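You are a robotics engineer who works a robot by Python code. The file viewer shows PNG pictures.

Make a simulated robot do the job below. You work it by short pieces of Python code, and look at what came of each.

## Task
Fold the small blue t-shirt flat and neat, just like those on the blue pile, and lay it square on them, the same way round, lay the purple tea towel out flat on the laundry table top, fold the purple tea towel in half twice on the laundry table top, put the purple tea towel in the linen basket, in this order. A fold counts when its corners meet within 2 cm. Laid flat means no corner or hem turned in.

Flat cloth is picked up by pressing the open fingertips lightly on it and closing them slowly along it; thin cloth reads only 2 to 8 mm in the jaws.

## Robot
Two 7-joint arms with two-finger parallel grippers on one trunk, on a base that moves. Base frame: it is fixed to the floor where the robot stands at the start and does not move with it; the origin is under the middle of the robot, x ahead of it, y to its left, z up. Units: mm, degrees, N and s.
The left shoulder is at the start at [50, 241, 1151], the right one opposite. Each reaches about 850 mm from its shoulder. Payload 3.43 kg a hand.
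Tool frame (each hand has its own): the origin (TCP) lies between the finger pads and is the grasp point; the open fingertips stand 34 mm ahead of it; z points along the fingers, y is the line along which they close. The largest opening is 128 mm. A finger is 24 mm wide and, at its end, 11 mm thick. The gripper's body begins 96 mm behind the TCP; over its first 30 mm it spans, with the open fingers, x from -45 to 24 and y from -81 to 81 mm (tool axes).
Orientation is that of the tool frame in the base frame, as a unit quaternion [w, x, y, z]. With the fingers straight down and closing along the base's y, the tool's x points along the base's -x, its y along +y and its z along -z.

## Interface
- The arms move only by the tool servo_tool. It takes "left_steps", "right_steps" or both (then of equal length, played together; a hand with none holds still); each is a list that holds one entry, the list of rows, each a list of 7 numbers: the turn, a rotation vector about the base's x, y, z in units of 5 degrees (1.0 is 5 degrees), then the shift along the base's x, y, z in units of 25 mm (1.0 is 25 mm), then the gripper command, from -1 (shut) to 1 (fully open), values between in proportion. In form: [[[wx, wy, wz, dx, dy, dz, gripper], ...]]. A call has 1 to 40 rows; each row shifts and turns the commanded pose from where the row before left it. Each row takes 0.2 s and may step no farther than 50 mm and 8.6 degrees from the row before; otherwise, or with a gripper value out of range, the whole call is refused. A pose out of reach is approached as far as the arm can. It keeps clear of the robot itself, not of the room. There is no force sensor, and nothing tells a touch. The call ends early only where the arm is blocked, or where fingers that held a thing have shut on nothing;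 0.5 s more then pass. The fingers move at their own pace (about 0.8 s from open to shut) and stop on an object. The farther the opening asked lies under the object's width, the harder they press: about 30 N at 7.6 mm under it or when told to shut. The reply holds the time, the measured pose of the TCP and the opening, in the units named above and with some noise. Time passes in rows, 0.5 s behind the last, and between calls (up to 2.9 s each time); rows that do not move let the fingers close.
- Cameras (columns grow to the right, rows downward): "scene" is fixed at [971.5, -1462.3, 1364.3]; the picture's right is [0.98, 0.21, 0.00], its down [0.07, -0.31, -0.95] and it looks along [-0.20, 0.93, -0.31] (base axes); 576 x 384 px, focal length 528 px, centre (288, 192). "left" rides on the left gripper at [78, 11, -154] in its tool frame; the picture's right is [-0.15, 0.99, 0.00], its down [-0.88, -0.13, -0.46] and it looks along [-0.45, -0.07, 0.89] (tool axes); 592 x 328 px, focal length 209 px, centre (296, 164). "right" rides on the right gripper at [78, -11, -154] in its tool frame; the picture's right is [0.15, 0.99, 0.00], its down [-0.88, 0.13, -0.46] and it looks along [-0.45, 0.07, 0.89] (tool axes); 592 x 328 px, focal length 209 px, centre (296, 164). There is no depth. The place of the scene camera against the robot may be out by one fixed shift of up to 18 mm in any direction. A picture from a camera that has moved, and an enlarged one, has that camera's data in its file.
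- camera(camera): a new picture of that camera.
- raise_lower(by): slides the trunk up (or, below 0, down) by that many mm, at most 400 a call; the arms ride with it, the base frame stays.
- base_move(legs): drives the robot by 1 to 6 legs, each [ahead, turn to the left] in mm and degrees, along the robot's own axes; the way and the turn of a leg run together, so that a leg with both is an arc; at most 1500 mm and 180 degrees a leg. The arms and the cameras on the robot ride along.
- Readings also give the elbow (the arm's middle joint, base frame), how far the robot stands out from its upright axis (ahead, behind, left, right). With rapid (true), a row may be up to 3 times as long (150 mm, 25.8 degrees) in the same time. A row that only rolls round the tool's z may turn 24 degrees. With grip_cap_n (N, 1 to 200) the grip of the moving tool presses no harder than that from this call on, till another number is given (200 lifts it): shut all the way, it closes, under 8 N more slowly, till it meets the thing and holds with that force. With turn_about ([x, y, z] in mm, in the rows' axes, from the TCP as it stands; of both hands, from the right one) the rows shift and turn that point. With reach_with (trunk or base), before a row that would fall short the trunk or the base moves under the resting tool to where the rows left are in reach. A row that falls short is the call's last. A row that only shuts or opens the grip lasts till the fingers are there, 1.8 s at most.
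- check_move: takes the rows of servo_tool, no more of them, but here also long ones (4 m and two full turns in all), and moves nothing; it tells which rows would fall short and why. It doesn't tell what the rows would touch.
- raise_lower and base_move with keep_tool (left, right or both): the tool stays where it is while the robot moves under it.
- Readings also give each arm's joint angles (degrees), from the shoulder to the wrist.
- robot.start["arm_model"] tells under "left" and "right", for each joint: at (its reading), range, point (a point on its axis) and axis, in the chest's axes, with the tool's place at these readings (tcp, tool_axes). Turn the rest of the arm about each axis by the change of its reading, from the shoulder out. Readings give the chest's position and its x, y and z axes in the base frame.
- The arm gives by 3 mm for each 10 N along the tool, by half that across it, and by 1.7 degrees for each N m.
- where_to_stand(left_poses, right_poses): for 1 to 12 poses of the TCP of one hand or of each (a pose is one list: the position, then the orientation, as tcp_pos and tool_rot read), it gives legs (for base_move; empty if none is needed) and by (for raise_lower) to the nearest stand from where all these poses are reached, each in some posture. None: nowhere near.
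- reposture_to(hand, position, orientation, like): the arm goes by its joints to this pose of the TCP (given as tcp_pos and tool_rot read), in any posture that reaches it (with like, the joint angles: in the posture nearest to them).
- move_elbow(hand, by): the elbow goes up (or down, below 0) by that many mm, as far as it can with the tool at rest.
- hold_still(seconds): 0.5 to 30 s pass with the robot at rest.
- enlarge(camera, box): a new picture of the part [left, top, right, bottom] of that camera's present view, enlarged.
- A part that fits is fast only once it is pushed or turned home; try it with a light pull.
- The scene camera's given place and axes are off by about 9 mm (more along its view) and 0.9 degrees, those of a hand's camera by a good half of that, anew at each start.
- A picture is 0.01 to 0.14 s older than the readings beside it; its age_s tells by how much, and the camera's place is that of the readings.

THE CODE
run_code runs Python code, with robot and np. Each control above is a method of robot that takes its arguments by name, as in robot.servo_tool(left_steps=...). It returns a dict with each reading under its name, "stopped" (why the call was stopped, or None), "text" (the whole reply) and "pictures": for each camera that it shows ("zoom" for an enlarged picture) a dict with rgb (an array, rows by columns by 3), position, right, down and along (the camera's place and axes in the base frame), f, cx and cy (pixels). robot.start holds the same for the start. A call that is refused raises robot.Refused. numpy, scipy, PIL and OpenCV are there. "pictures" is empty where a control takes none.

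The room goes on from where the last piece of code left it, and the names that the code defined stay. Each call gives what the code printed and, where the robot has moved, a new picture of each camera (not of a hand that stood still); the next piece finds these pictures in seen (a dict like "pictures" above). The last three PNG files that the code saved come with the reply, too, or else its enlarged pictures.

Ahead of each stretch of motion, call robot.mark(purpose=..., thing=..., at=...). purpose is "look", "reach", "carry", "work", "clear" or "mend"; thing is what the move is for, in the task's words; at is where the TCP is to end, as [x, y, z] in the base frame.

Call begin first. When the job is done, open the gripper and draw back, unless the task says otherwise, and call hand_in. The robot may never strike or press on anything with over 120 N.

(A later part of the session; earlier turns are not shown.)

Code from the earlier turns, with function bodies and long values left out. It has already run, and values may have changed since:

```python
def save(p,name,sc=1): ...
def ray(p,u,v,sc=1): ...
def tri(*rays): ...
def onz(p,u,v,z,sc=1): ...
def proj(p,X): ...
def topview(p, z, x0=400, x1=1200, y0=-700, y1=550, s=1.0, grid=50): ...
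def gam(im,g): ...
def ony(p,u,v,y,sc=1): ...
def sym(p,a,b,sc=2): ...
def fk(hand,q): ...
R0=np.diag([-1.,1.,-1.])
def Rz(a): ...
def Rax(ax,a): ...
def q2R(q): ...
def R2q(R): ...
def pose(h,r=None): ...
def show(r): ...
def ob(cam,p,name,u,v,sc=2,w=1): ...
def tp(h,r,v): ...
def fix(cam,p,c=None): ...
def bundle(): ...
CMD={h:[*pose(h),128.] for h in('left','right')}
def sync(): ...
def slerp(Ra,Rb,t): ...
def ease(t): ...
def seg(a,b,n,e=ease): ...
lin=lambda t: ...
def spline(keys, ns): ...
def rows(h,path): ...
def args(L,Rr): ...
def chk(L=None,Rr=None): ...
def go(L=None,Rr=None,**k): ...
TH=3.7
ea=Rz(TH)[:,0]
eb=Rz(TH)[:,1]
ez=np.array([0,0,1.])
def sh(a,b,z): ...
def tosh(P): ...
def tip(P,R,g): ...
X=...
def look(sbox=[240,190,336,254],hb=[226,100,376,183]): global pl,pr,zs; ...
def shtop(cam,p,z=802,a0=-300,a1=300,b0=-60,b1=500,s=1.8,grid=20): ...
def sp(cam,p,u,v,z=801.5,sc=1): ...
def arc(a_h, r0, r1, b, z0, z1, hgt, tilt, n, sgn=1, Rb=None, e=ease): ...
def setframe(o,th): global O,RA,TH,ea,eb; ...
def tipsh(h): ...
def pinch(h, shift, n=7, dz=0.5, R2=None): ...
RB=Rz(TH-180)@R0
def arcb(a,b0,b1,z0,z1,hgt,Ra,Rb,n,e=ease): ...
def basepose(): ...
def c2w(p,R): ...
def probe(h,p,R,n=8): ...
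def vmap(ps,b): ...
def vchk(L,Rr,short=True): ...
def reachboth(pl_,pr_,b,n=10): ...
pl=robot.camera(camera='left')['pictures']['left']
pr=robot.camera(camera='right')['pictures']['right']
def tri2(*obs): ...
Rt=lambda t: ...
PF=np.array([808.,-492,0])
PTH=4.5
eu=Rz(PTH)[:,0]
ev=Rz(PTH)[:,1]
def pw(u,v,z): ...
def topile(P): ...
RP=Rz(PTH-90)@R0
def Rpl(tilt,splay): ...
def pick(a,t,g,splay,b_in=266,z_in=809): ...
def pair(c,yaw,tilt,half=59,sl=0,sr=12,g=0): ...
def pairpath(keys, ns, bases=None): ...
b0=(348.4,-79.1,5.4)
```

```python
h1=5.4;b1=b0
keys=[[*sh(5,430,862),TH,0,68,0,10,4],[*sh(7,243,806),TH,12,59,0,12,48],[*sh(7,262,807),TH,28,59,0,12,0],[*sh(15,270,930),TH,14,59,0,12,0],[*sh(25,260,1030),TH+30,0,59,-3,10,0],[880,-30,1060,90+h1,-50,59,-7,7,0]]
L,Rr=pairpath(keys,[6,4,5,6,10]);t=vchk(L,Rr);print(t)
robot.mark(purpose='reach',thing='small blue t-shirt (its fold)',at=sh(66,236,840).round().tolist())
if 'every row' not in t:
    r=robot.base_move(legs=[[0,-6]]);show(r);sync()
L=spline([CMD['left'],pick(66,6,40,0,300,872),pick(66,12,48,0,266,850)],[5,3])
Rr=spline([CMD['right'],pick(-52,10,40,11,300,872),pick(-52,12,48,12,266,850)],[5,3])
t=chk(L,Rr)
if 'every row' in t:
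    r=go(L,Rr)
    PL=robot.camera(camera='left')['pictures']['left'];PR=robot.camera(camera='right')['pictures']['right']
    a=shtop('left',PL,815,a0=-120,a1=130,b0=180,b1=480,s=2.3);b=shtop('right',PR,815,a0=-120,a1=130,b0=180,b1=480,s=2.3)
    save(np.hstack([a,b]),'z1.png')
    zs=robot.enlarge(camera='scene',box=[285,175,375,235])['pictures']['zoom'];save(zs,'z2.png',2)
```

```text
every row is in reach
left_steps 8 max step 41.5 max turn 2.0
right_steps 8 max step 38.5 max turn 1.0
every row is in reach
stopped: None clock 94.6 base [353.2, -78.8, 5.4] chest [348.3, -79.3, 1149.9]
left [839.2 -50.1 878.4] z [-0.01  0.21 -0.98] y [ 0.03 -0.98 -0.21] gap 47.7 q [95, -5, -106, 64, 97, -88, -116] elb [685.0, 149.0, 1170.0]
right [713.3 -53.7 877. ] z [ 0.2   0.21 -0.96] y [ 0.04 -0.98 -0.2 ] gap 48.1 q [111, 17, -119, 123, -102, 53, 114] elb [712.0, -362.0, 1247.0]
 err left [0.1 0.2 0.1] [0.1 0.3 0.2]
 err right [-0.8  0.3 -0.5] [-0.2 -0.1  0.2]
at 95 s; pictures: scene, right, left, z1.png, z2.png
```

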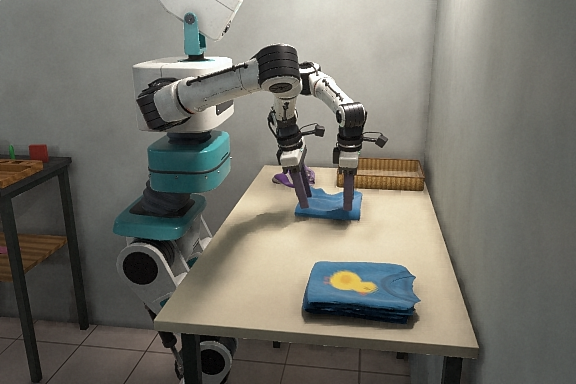

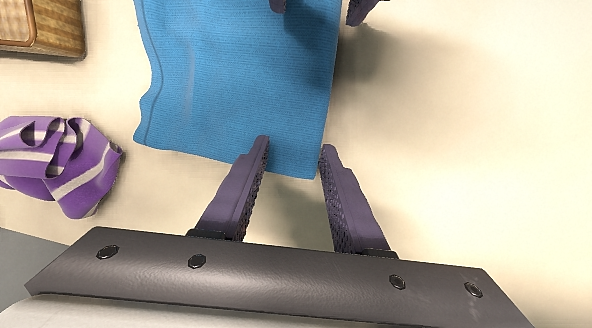

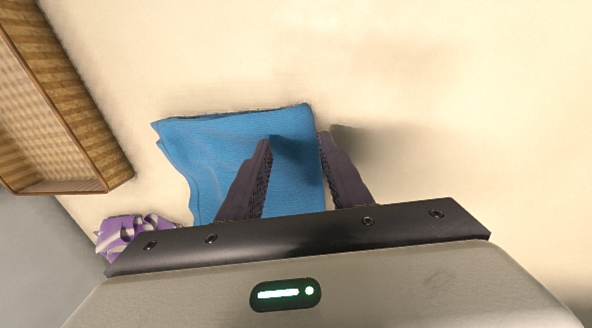

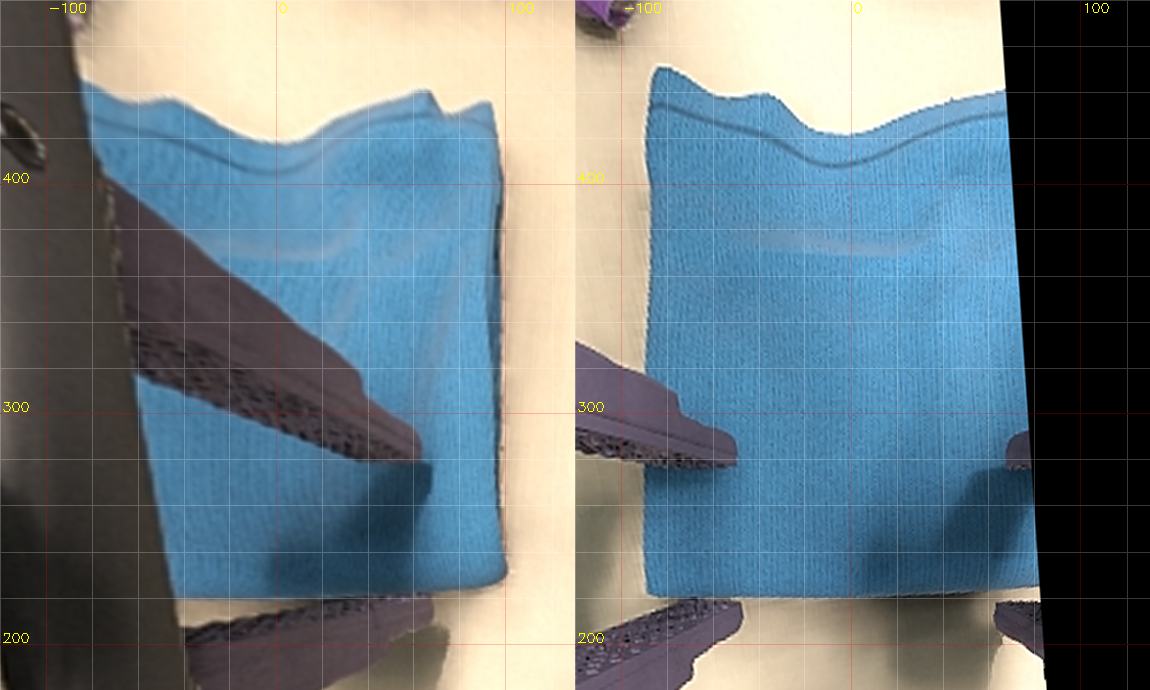

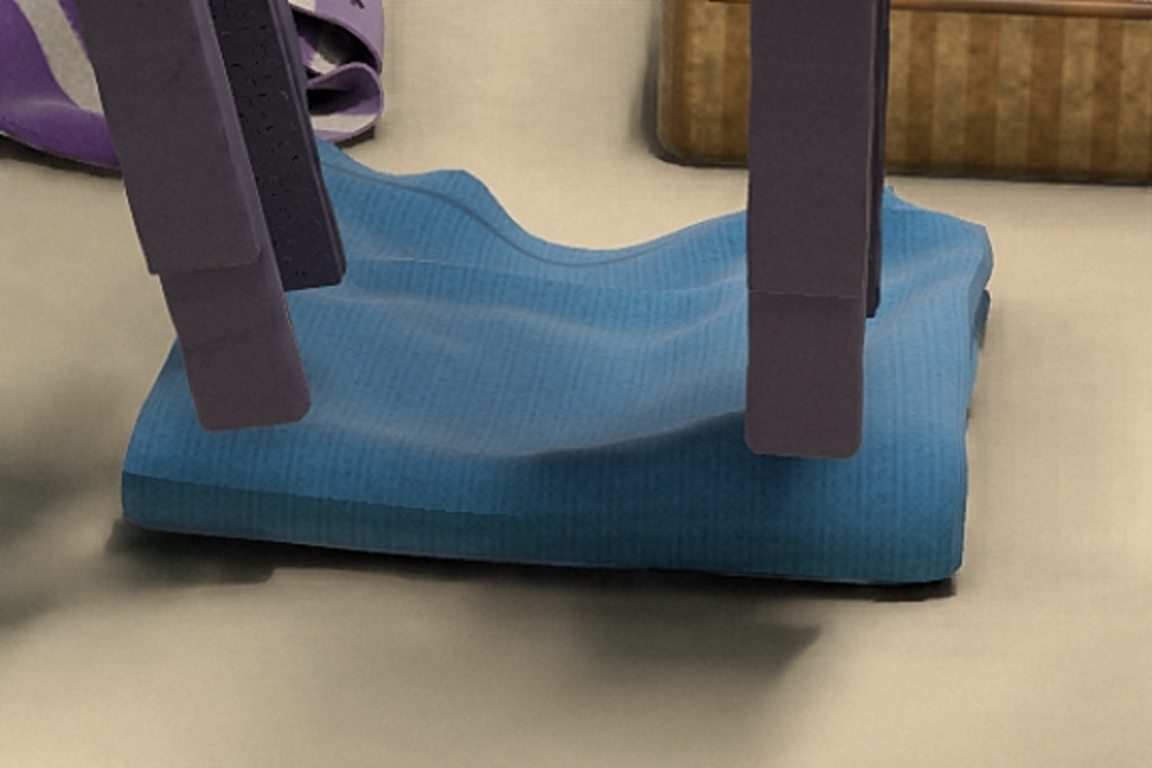

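```python
L=seg(CMD['left'],pick(64,12,48,0,265,809.5),4);Rr=seg(CMD['right'],pick(-54,12,48,12,265,811.5),4)
r=go(L,Rr)
def scoop(a,splay,z):
    out=[];n=7
    for i in range(1,n+2):
        s=np.clip((i-0.7)/n,0,1);g=48*(1-s);ge=max(g,10)
        t=min(28,np.degrees(np.arcsin(10/ge if ge>10 else 1)),12+16*s*1.3)
        p,R,_=pick(a,t,ge,splay,265,z+0.5*s);out.append((p,R,48*max(0,1-i/n)))
    return out
L=scoop(64,0,809.5);Rr=scoop(-54,12,811.5)
t=chk(L,Rr)
if 'every row' in t:
    r=go(L,Rr)
    look(sbox=[285,175,375,235])
```

```text
stopped: None clock 95.9 base [353.2, -78.8, 5.4] chest [347.8, -79.1, 1152.1]
left [837.3 -51.  840. ] z [-0.01  0.21 -0.98] y [ 0.03 -0.98 -0.21] gap 47.5 q [92, -6, -110, 63, 96, -84, -116] elb [685.0, 144.0, 1153.0]
right [711.1 -54.2 841.7] z [ 0.2   0.21 -0.96] y [ 0.04 -0.98 -0.2 ] gap 48.1 q [106, 15, -122, 122, -110, 52, 118] elb [720.9, -352.0, 1226.0]
 err left [0.2 0.3 2.2] [0.1 0.2 0.1]
 err right [-1.   0.9  2.7] [-0.2 -0.2  0.2]
left_steps 8 max step 2.2 max turn 3.7
right_steps 8 max step 2.3 max turn 3.7
every row is in reach
stopped: None clock 97.5 base [353.3, -78.8, 5.4] chest [347.8, -79.2, 1149.8]
left [836.3 -41.3 838.6] z [-0.02  0.47 -0.88] y [ 0.03 -0.88 -0.47] gap 8.5 q [89, -18, -115, 48, 93, -96, -119] elb [673.0, 80.0, 1138.0]
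right [711.6 -44.2 840.6] z [ 0.19  0.47 -0.86] y [ 0.03 -0.88 -0.47] gap 7.4 q [99, 28, -123, 126, -128, 40, 123] elb [712.0, -416.0, 1185.0]
 err left [-0.5 -0.1  0.9] [0.1 0.4 0.1]
 err right [-0.2  0.6  1.6] [ 0.3 -0.1  0.3]
at 98 s; pictures: scene, right, left, z1.png, z2.png, z3.png
```

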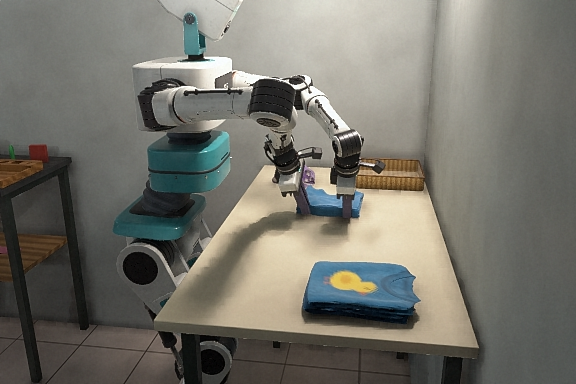

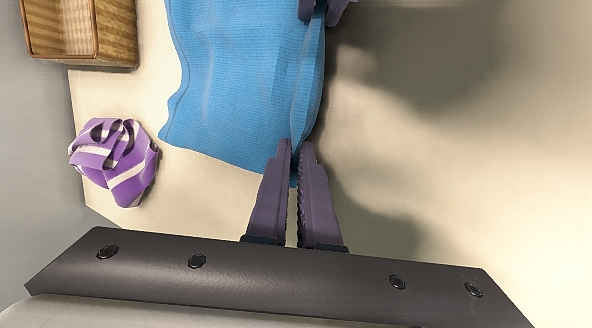

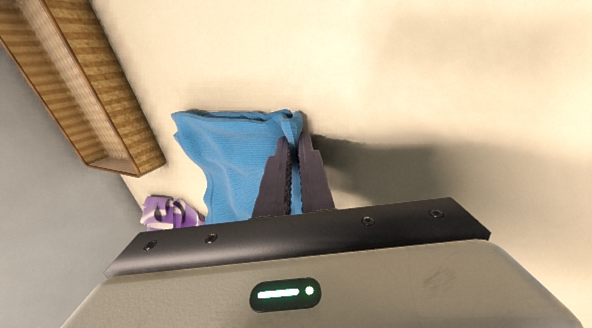

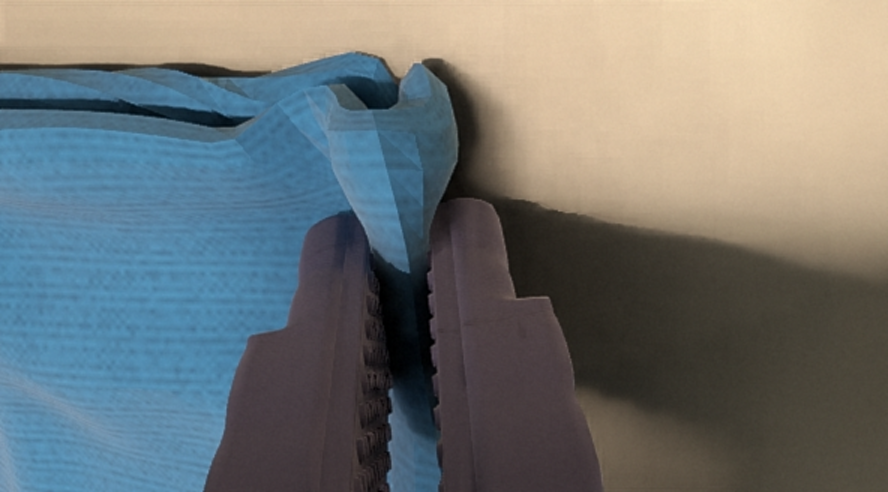

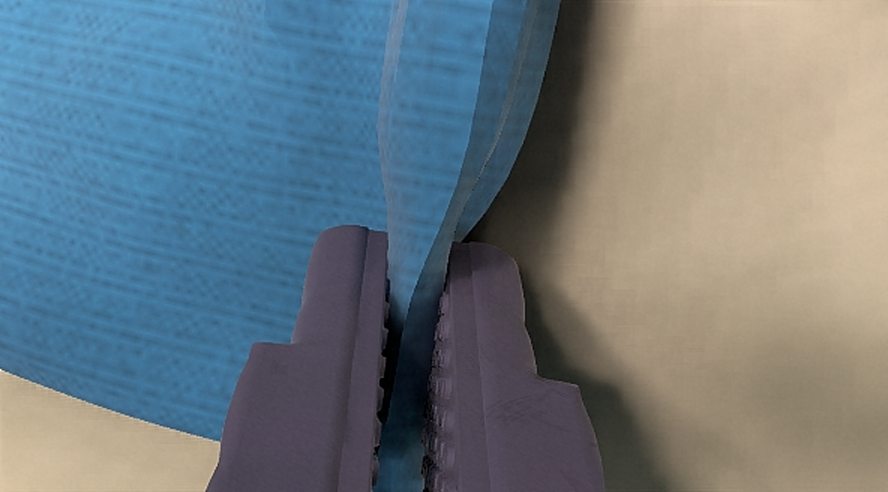

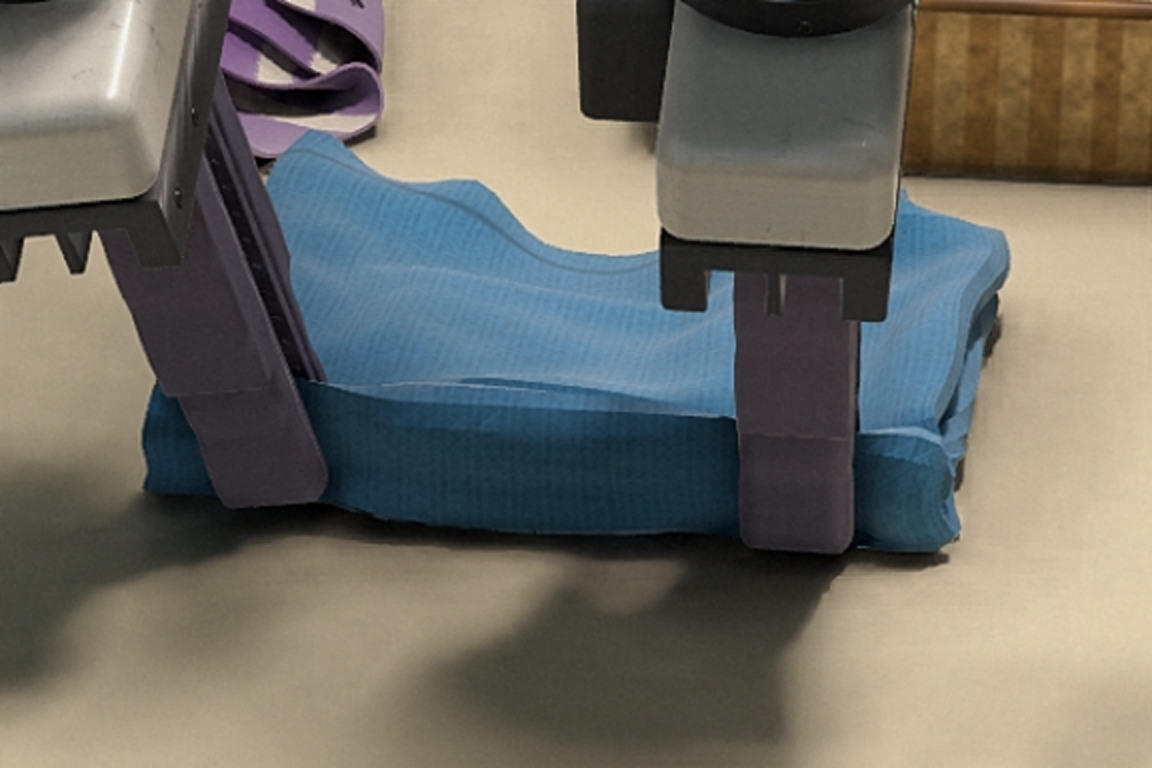

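```python
robot.mark(purpose='carry',thing='small blue t-shirt',at=pw(15,0,875).round().tolist())
K0=[*sh(5,260.6,808.6),TH,28,59,0,12,0]
keys=[K0,[*sh(10,272,880),TH,20,59.5,0,12,0],[*sh(20,285,990),TH+4,6,60,0,12,0],[*sh(30,275,1045),TH+15,0,60,-1,11,0]]
L,Rr=pairpath(keys,[4,5,4])
t=chk(L,Rr)
if 'every row' in t:
    r=go(L,Rr)
    look(sbox=[255,110,420,220],hb=[196,50,436,183])
```

```text
left_steps 13 max step 25.0 max turn 3.7
right_steps 13 max step 24.6 max turn 3.7
every row is in reach
stopped: None clock 101.0 base [353.3, -78.8, 5.4] chest [348.4, -79.1, 1150.3]
left [ 859.6    6.3 1079.2] z [-0.02 -0.   -1.  ] y [ 0.29 -0.96 -0.  ] gap 8.3 q [110, 9, -92, 64, 108, -100, -112] elb [662.0, 222.0, 1256.0]
right [ 737.9  -30.8 1078.1] z [ 0.18  0.05 -0.98] y [ 0.29 -0.96 -0.  ] gap 7.2 q [127, 13, -100, 101, -65, 80, 73] elb [671.0, -342.0, 1333.0]
 err left [-0.3  0.7  0.2] [ 0.  -0.1 -0. ]
 err right [-0.3  0.3 -0.3] [-0.   0.2 -0. ]
at 101 s; pictures: scene, right, left, z1.png, z2.png, z3.png
```

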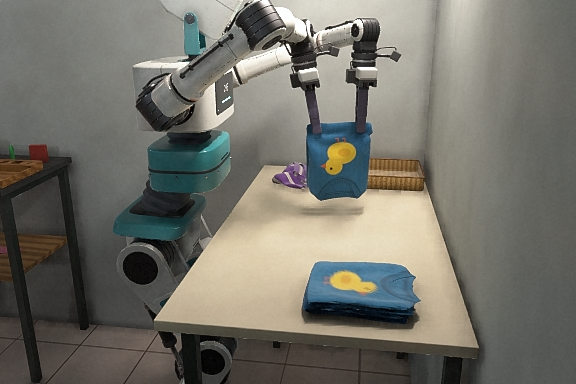

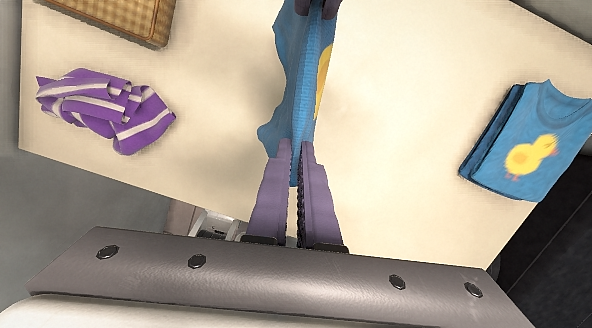

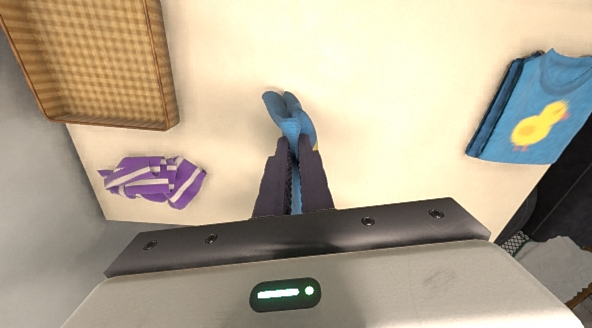

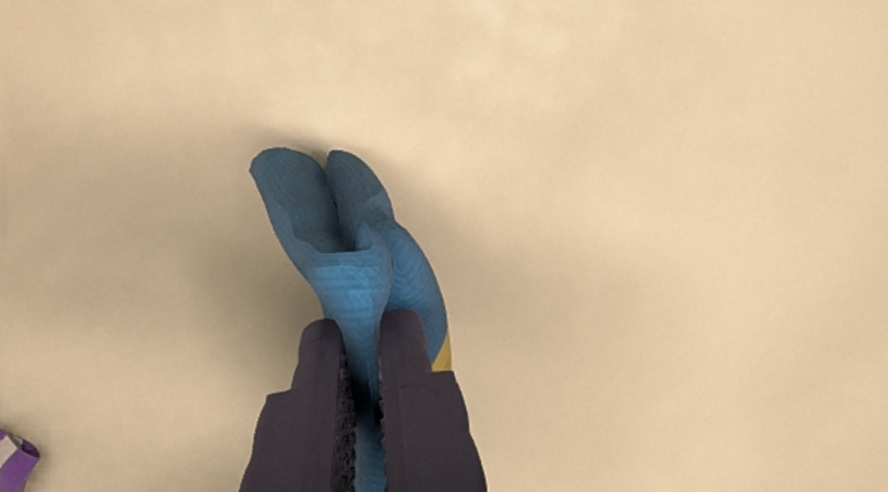

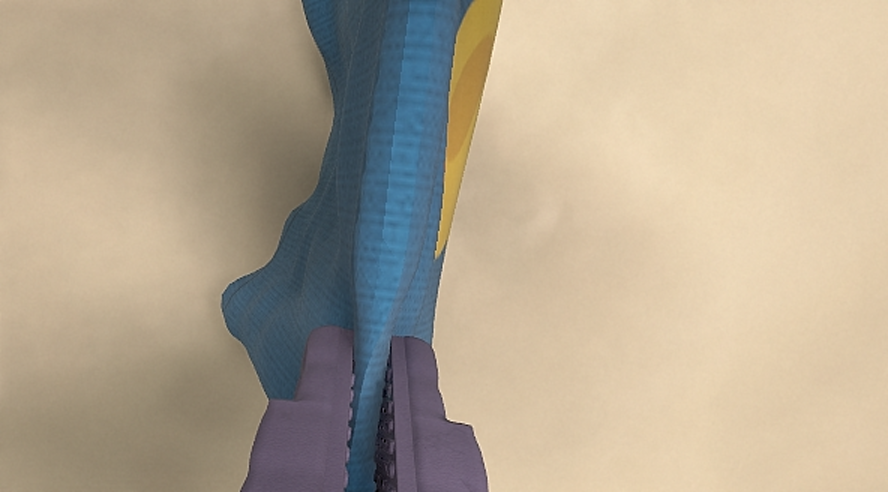

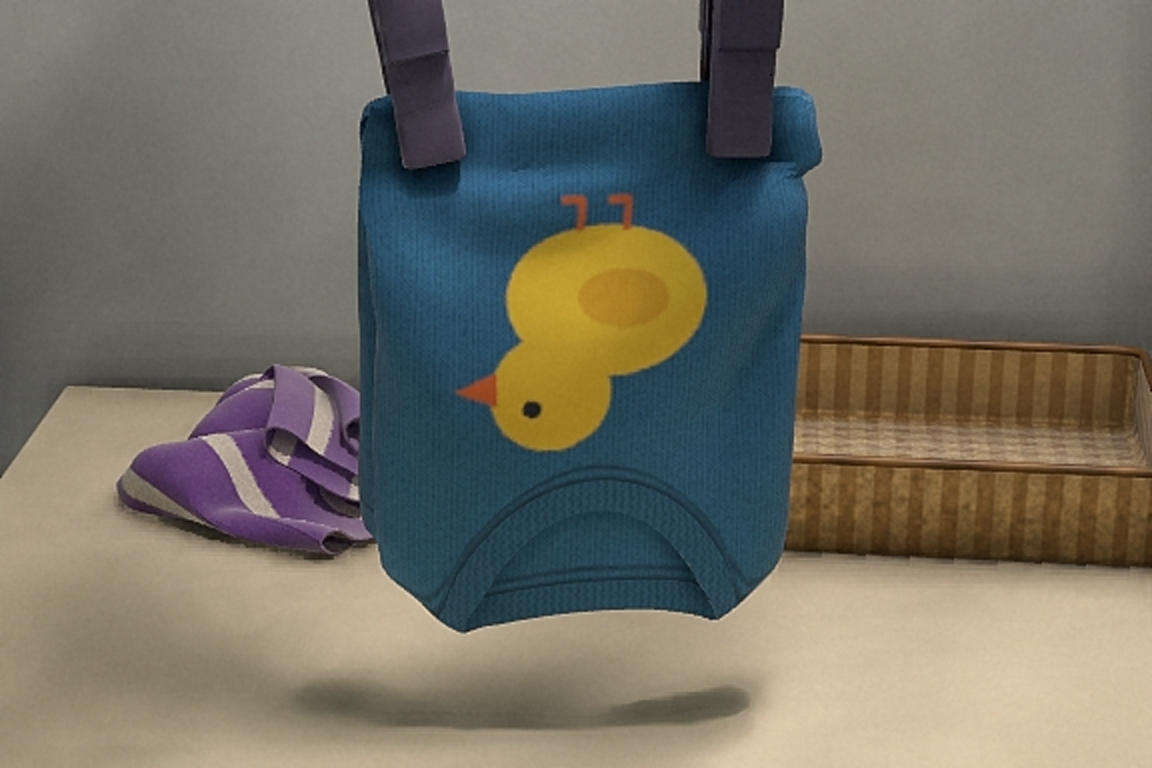

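```python
print('collar tips',ony(fix('scene',zs),463,632,-45,2),ony(fix('scene',zs),718,618,-15,2))
K1=keys[-1]
o,h=basepose()
cK=o+Rz(h)@np.array([510,0,1066.])
K2=[*cK,90+h+18,-32,60,-7,7,0]
L,Rr=pairpath([K1,K2],[16])
t=chk(L,Rr)
if 'every row' in t:
    r=go(L,Rr)
    r=robot.base_move(legs=[[-190,0],[0,-55],[203,28]]);show(r);sync()
    look(sbox=[255,110,465,340],hb=[96,20,456,220])
```

```text
collar tips [761.6 -45.  850.9] [862.6 -15.  854.1]
left_steps 16 max step 6.4 max turn 6.4
right_steps 16 max step 9.5 max turn 6.4
every row is in reach
stopped: None clock 105.7 base [353.3, -78.8, 5.4] chest [348.4, -79.1, 1150.7]
left [ 814.7   21.2 1095. ] z [ 0.53  0.1  -0.84] y [0.78 0.33 0.53] gap 7.9 q [125, 22, -100, 110, 89, -83, 13] elb [608.0, 287.0, 1317.0]
right [ 864.4  -97.3 1094.9] z [ 0.44  0.32 -0.84] y [0.78 0.34 0.53] gap 7.0 q [117, 36, -96, 107, -88, 69, -36] elb [671.0, -458.0, 1267.0]
 err left [0.5 0.5 0.4] [-0.   0.1 -0.2]
 err right [-0.8 -0.2  0.3] [-0.1 -0.1 -0.1]
stopped: None clock 111.5 base [320.9, -216.0, -21.5] chest [322.8, -214.2, 1150.6]
left [ 783.6 -336.2 1094.6] z [ 0.52 -0.15 -0.84] y [ 0.85 -0.05  0.53] gap 7.9 q [126, 22, -101, 110, 89, -83, 13] elb [718.0, -6.0, 1319.0]
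right [ 774.6 -464.1 1094.5] z [ 0.53  0.08 -0.84] y [ 0.85 -0.05  0.53] gap 7.0 q [117, 36, -96, 107, -88, 69, -36] elb [438.0, -698.0, 1267.0]
at 112 s; pictures: scene, right, left, z1.png, z2.png, z3.png
```

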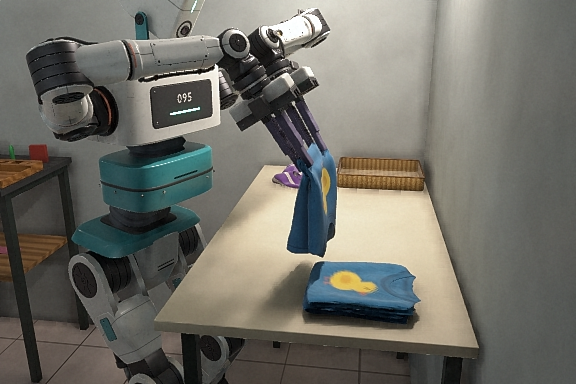

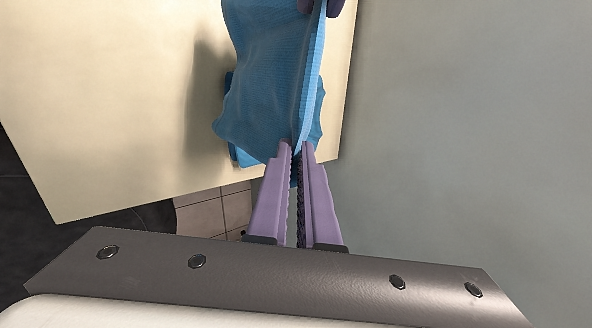

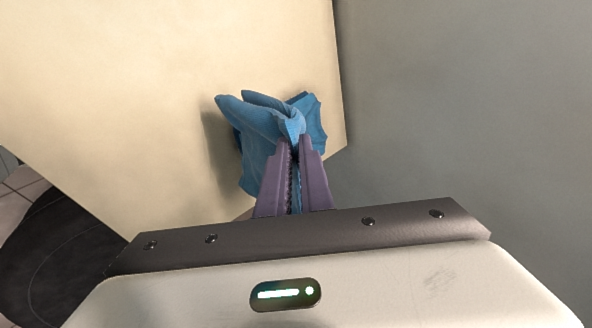

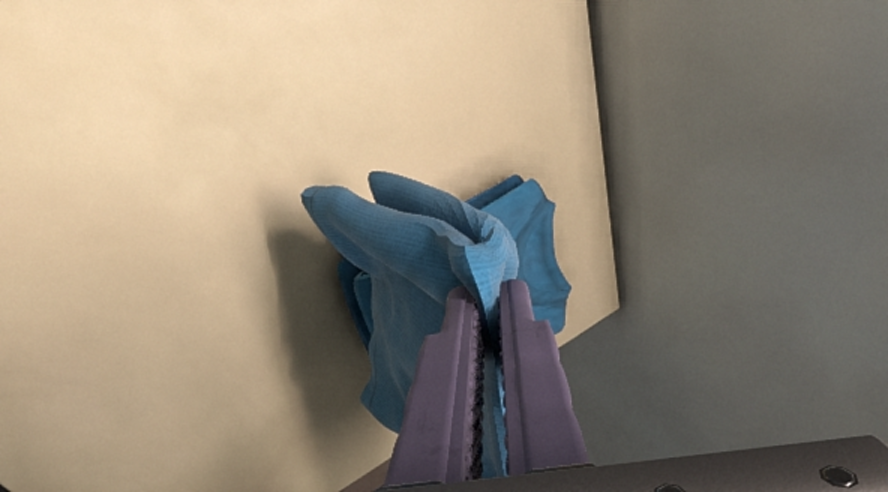

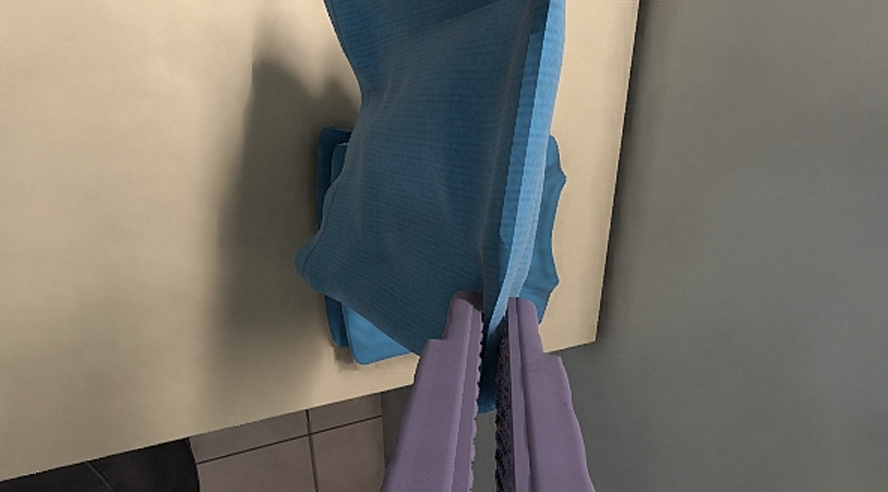

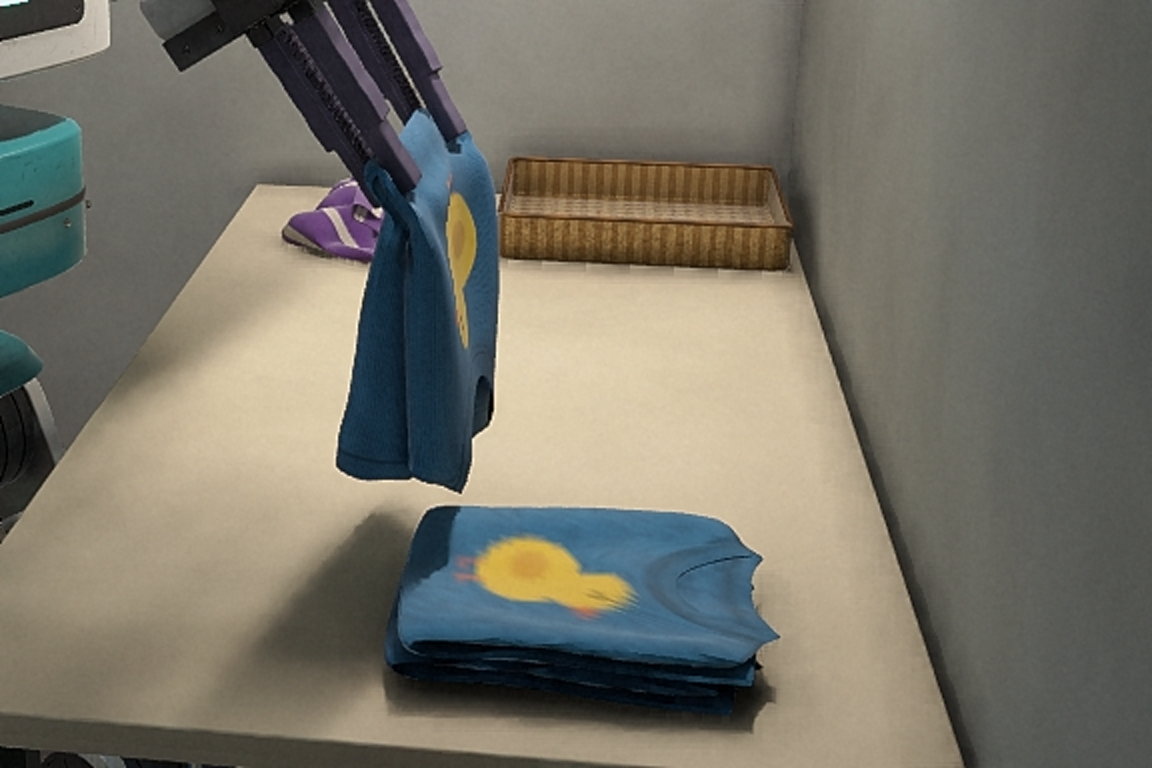

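```python
print(onz(fix('right',pr),566,178,828.3,1.5),onz(fix('right',pr),558,285,830,1.5),onz(fix('left',pl),555,203,828.3,1.5),onz(fix('left',pl),571,290,830,1.5),X['tipL'],X['tipR'])
def curpair():
    l=CMD['left'];r_=CMD['right'];tl=l[0]+34*l[1][:,2];tr=r_[0]+34*r_[1][:,2];d=tl-tr
    return (tl+tr)/2,np.degrees(np.arctan2(d[1],d[0])),np.linalg.norm(d)/2
c,yw,hf=curpair();print(c,yw,hf)
K2=[*c,yw,-32,hf,-7,7,0]
for u0,tl in((275,-62),(265,-60),(255,-58)):
    keys=[K2,[*pw(180,15,1066),92,-52,60,-8,6,0],[*pw(u0,0,1042),94.5,tl,60,-8,5,0],[*pw(u0-50,0,1000),94.5,tl,60,-8,5,0],[*pw(140,0,945),94.5,-58,60,-8,5,0],[*pw(75,0,892),94.5,-54,60,-9,4,0],[*pw(40,0,860),94.5,-52,60,-9,4,0]]
    L,Rr=pairpath(keys,[6,5,4,4,4,3])
    print(u0,vchk(L,Rr))
```

```text
[1017.9 -424.3  828.3] [1025.6 -527.3  830. ] [1018.5 -423.   828.3] [1025.3 -525.2  830. ] [1020.3 -420.4  828.3] [1028.6 -522.1  830.1]
[ 796.96064327 -401.3023026  1065.92648376] 85.96009490247478 60.06294642772152
275 every row is in reach
265 every row is in reach
255 every row is in reach
at 114 s; pictures: scene
```

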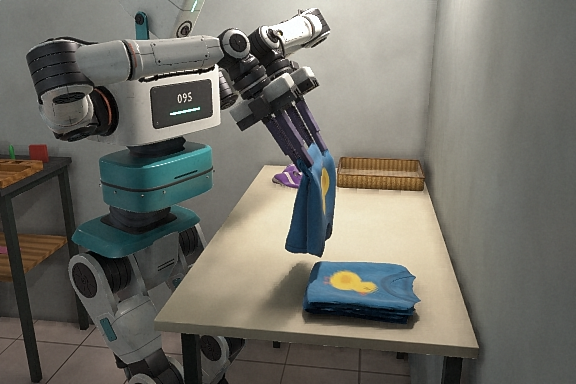

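```python
PF=np.array([805.5,-495.5,0])
keys=[K2,[*pw(180,15,1066),92,-52,60,-8,6,0],[*pw(272,0,1040),94.5,-60,60,-8,5,0],[*pw(268,0,1012),94.5,-60,60,-8,5,0],[*pw(215,0,985),94.5,-60,60,-8,5,0]]
L,Rr=pairpath(keys,[7,6,3,4])
t=chk(L,Rr)
if 'every row' in t:
    r=go(L,Rr)
    look(sbox=[285,185,495,335],hb=[96,20,456,220])
```

```text
left_steps 20 max step 32.0 max turn 3.6
right_steps 20 max step 34.2 max turn 3.6
every row is in reach
stopped: None clock 118.3 base [321.3, -216.2, -21.5] chest [323.1, -214.6, 1150.7]
left [ 985.8 -415.8 1001.9] z [ 0.87 -0.07 -0.49] y [0.5  0.04 0.87] gap 7.9 q [107, 2, -121, 75, 50, -70, 21] elb [736.0, -123.0, 1230.0]
right [ 996.  -543.8 1001.9] z [ 0.85  0.15 -0.5 ] y [0.5  0.04 0.87] gap 7.0 q [91, 25, -98, 68, -109, 25, -61] elb [509.0, -669.0, 1152.0]
 err left [0.1 0.6 0.1] [ 0.1 -0.2 -0.2]
 err right [ 0.5 -0.1 -0. ] [ 0.1 -0.1 -0.1]
at 119 s; pictures: scene, right, left, z1.png, z2.png, z3.png
```

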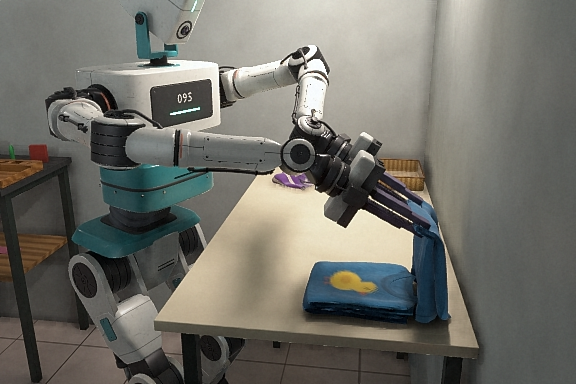

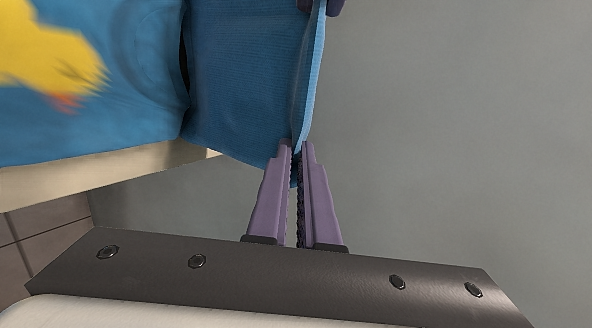

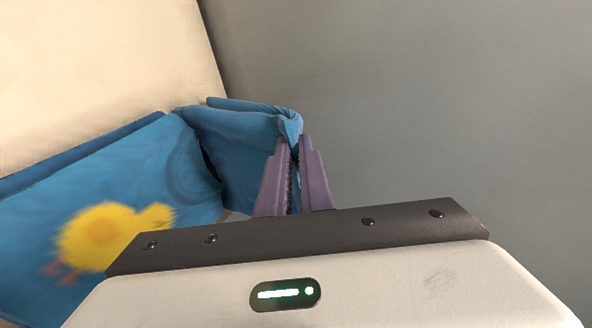

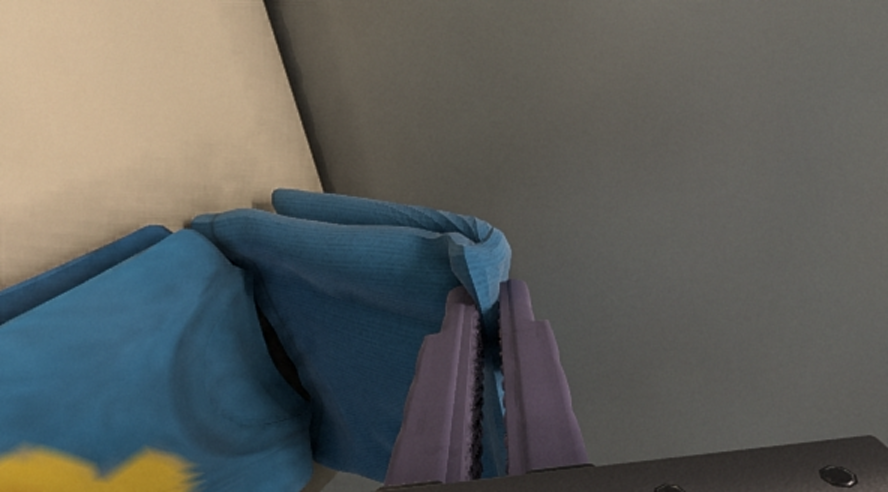

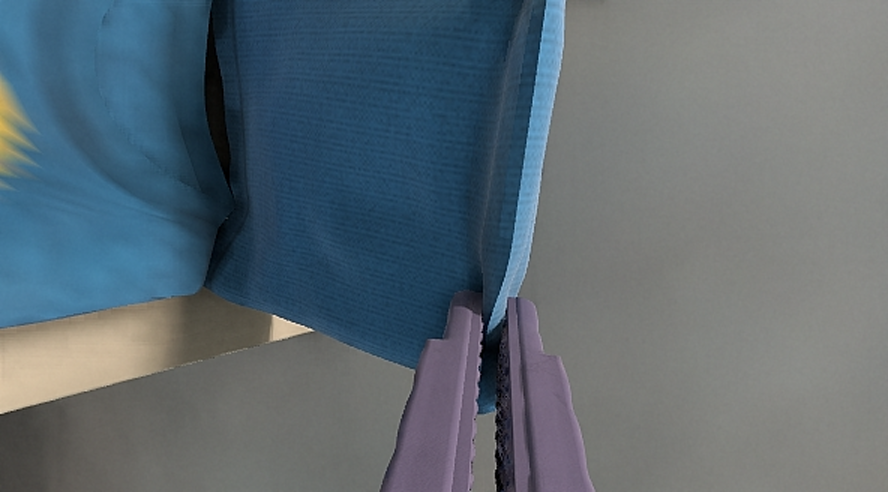

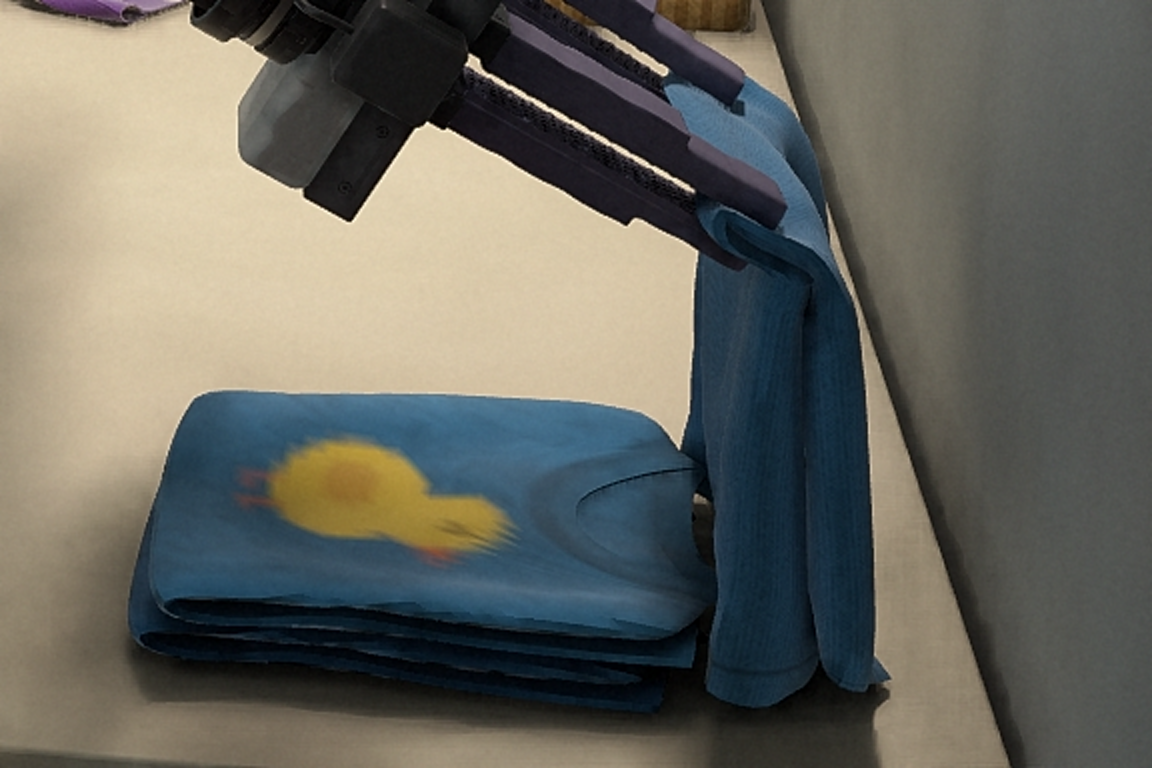

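```python
keys=[keys[-1],[*pw(150,0,962),94.5,-60,60,-8,5,0],[*pw(85,0,912),94.5,-58,60,-9,4,0]]
L,Rr=pairpath(keys,[4,5])
t=chk(L,Rr)
if 'every row' in t:
    r=go(L,Rr)
    look(sbox=[285,215,465,335],hb=[96,20,456,220])
```

```text
left_steps 9 max step 17.9 max turn 0.7
right_steps 9 max step 17.9 max turn 0.7
every row is in reach
stopped: None clock 120.9 base [321.3, -216.2, -21.5] chest [322.9, -214.7, 1152.0]
left [ 856.8 -426.3  929.7] z [ 0.85 -0.09 -0.52] y [0.53 0.04 0.85] gap 7.9 q [102, -4, -121, 92, 47, -84, 40] elb [726.0, -156.0, 1207.0]
right [ 866.5 -554.1  930.1] z [ 0.84  0.14 -0.52] y [0.53 0.04 0.85] gap 7.0 q [80, 46, -94, 101, -142, 31, -36] elb [412.0, -735.0, 1109.0]
 err left [ 0.1 -0.4 -0.1] [-0.1  0.1 -0.2]
 err right [ 0.  -0.8  0.1] [ 0.4 -0.2  0.2]
at 121 s; pictures: scene, right, left, z1.png, z2.png, z3.png
```

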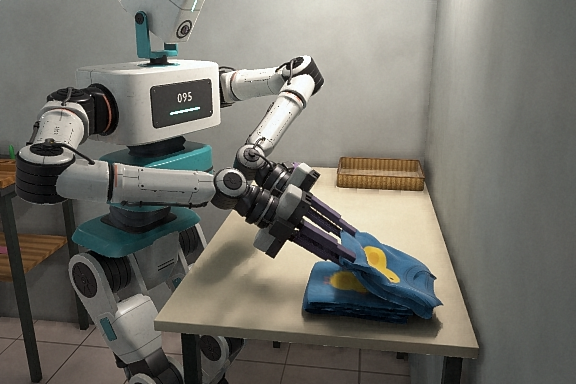

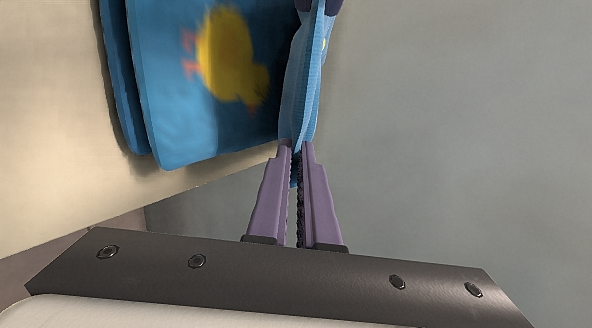

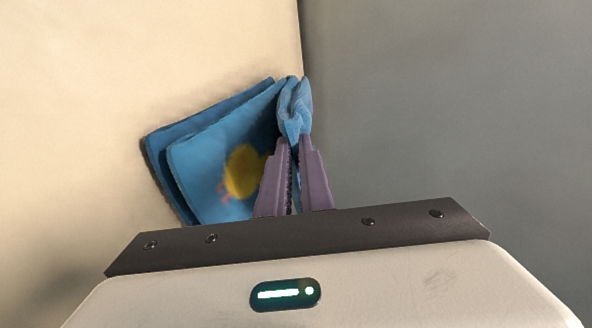

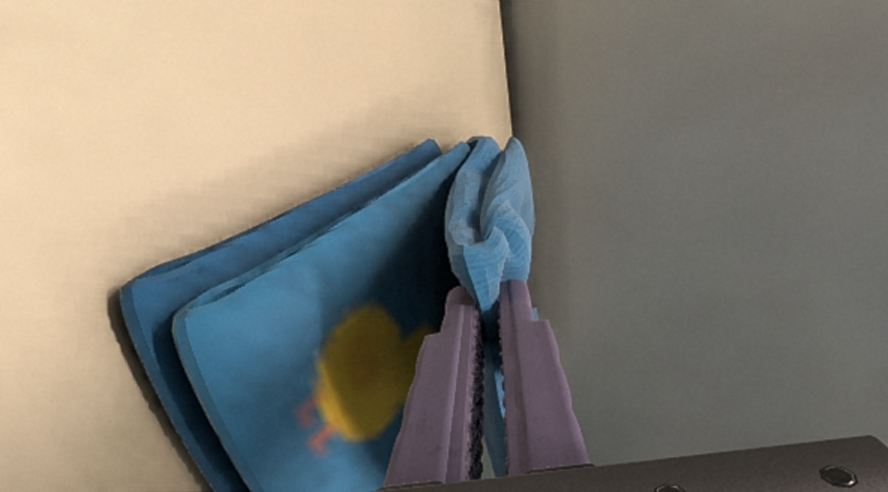

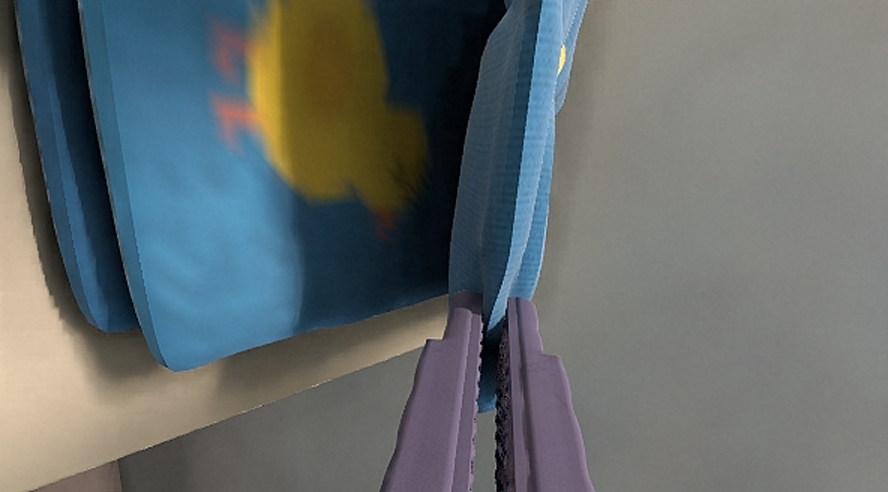

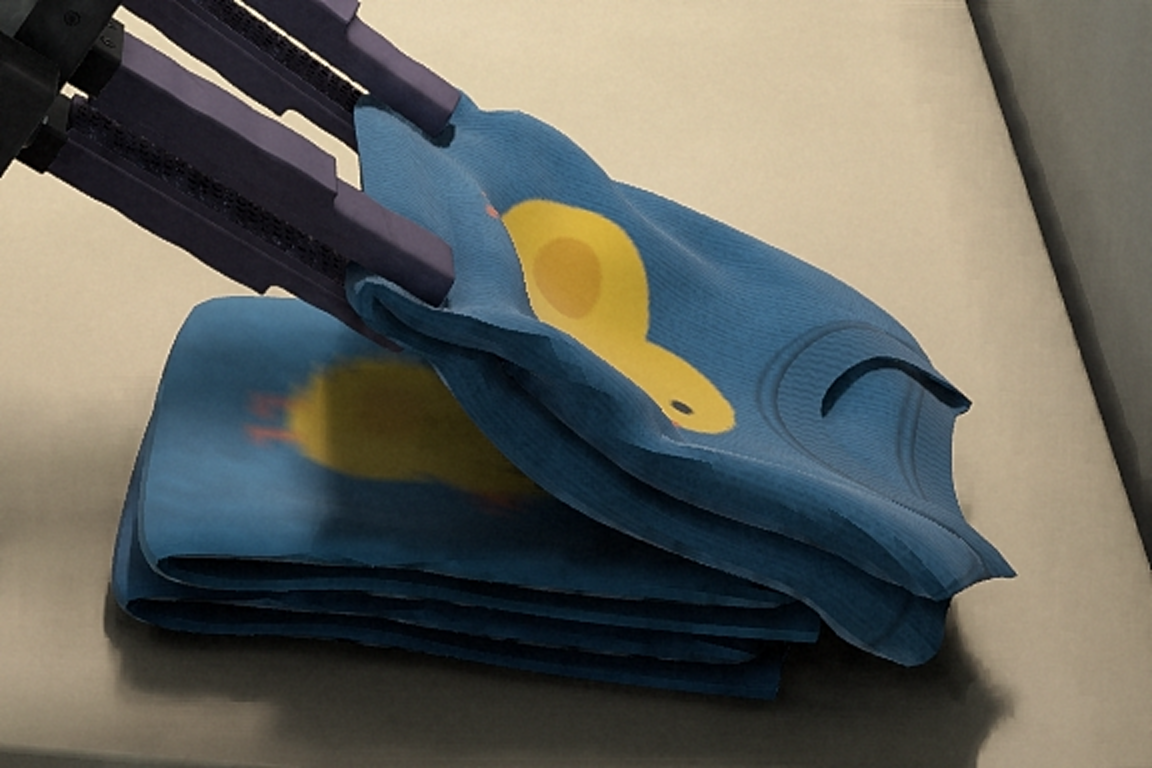

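```python
keys=[keys[-1],[*pw(50,0,878),94.5,-57,60,-10,4,0],[*pw(30,0,855),94.5,-56,60,-11,4,0]]
L,Rr=pairpath(keys,[3,3])
t=chk(L,Rr)
if 'every row' in t:
    r=go(L,Rr)
    zs=robot.enlarge(camera='scene',box=[290,235,440,335])['pictures']['zoom'];save(zs,'z1.png',2)
    pl=robot.enlarge(camera='left',box=[166,40,406,173])['pictures']['zoom'];pr=robot.enlarge(camera='right',box=[166,70,406,203])['pictures']['zoom']
    save(pl,'z2.png',1.5);save(pr,'z3.png',1.5)
```

```text
left_steps 6 max step 18.3 max turn 0.5
right_steps 6 max step 18.3 max turn 0.3
every row is in reach
stopped: None clock 122.9 base [321.3, -216.2, -21.5] chest [322.9, -214.7, 1151.1]
left [ 802.8 -429.5  873.6] z [ 0.83 -0.12 -0.55] y [0.56 0.04 0.83] gap 7.9 q [96, -9, -124, 94, 44, -87, 48] elb [717.0, -179.0, 1174.0]
right [ 812.2 -557.9  873.8] z [ 0.82  0.13 -0.55] y [0.55 0.04 0.83] gap 7.0 q [70, 53, -93, 108, -154, 32, -30] elb [374.0, -746.0, 1082.0]
 err left [ 0.2 -0.5 -0.1] [ 0.2 -0.   0.2]
 err right [-0.1 -0.4 -0.2] [-0.1 -0.2 -0.1]
at 123 s; pictures: scene, right, left, z1.png, z2.png, z3.png
```

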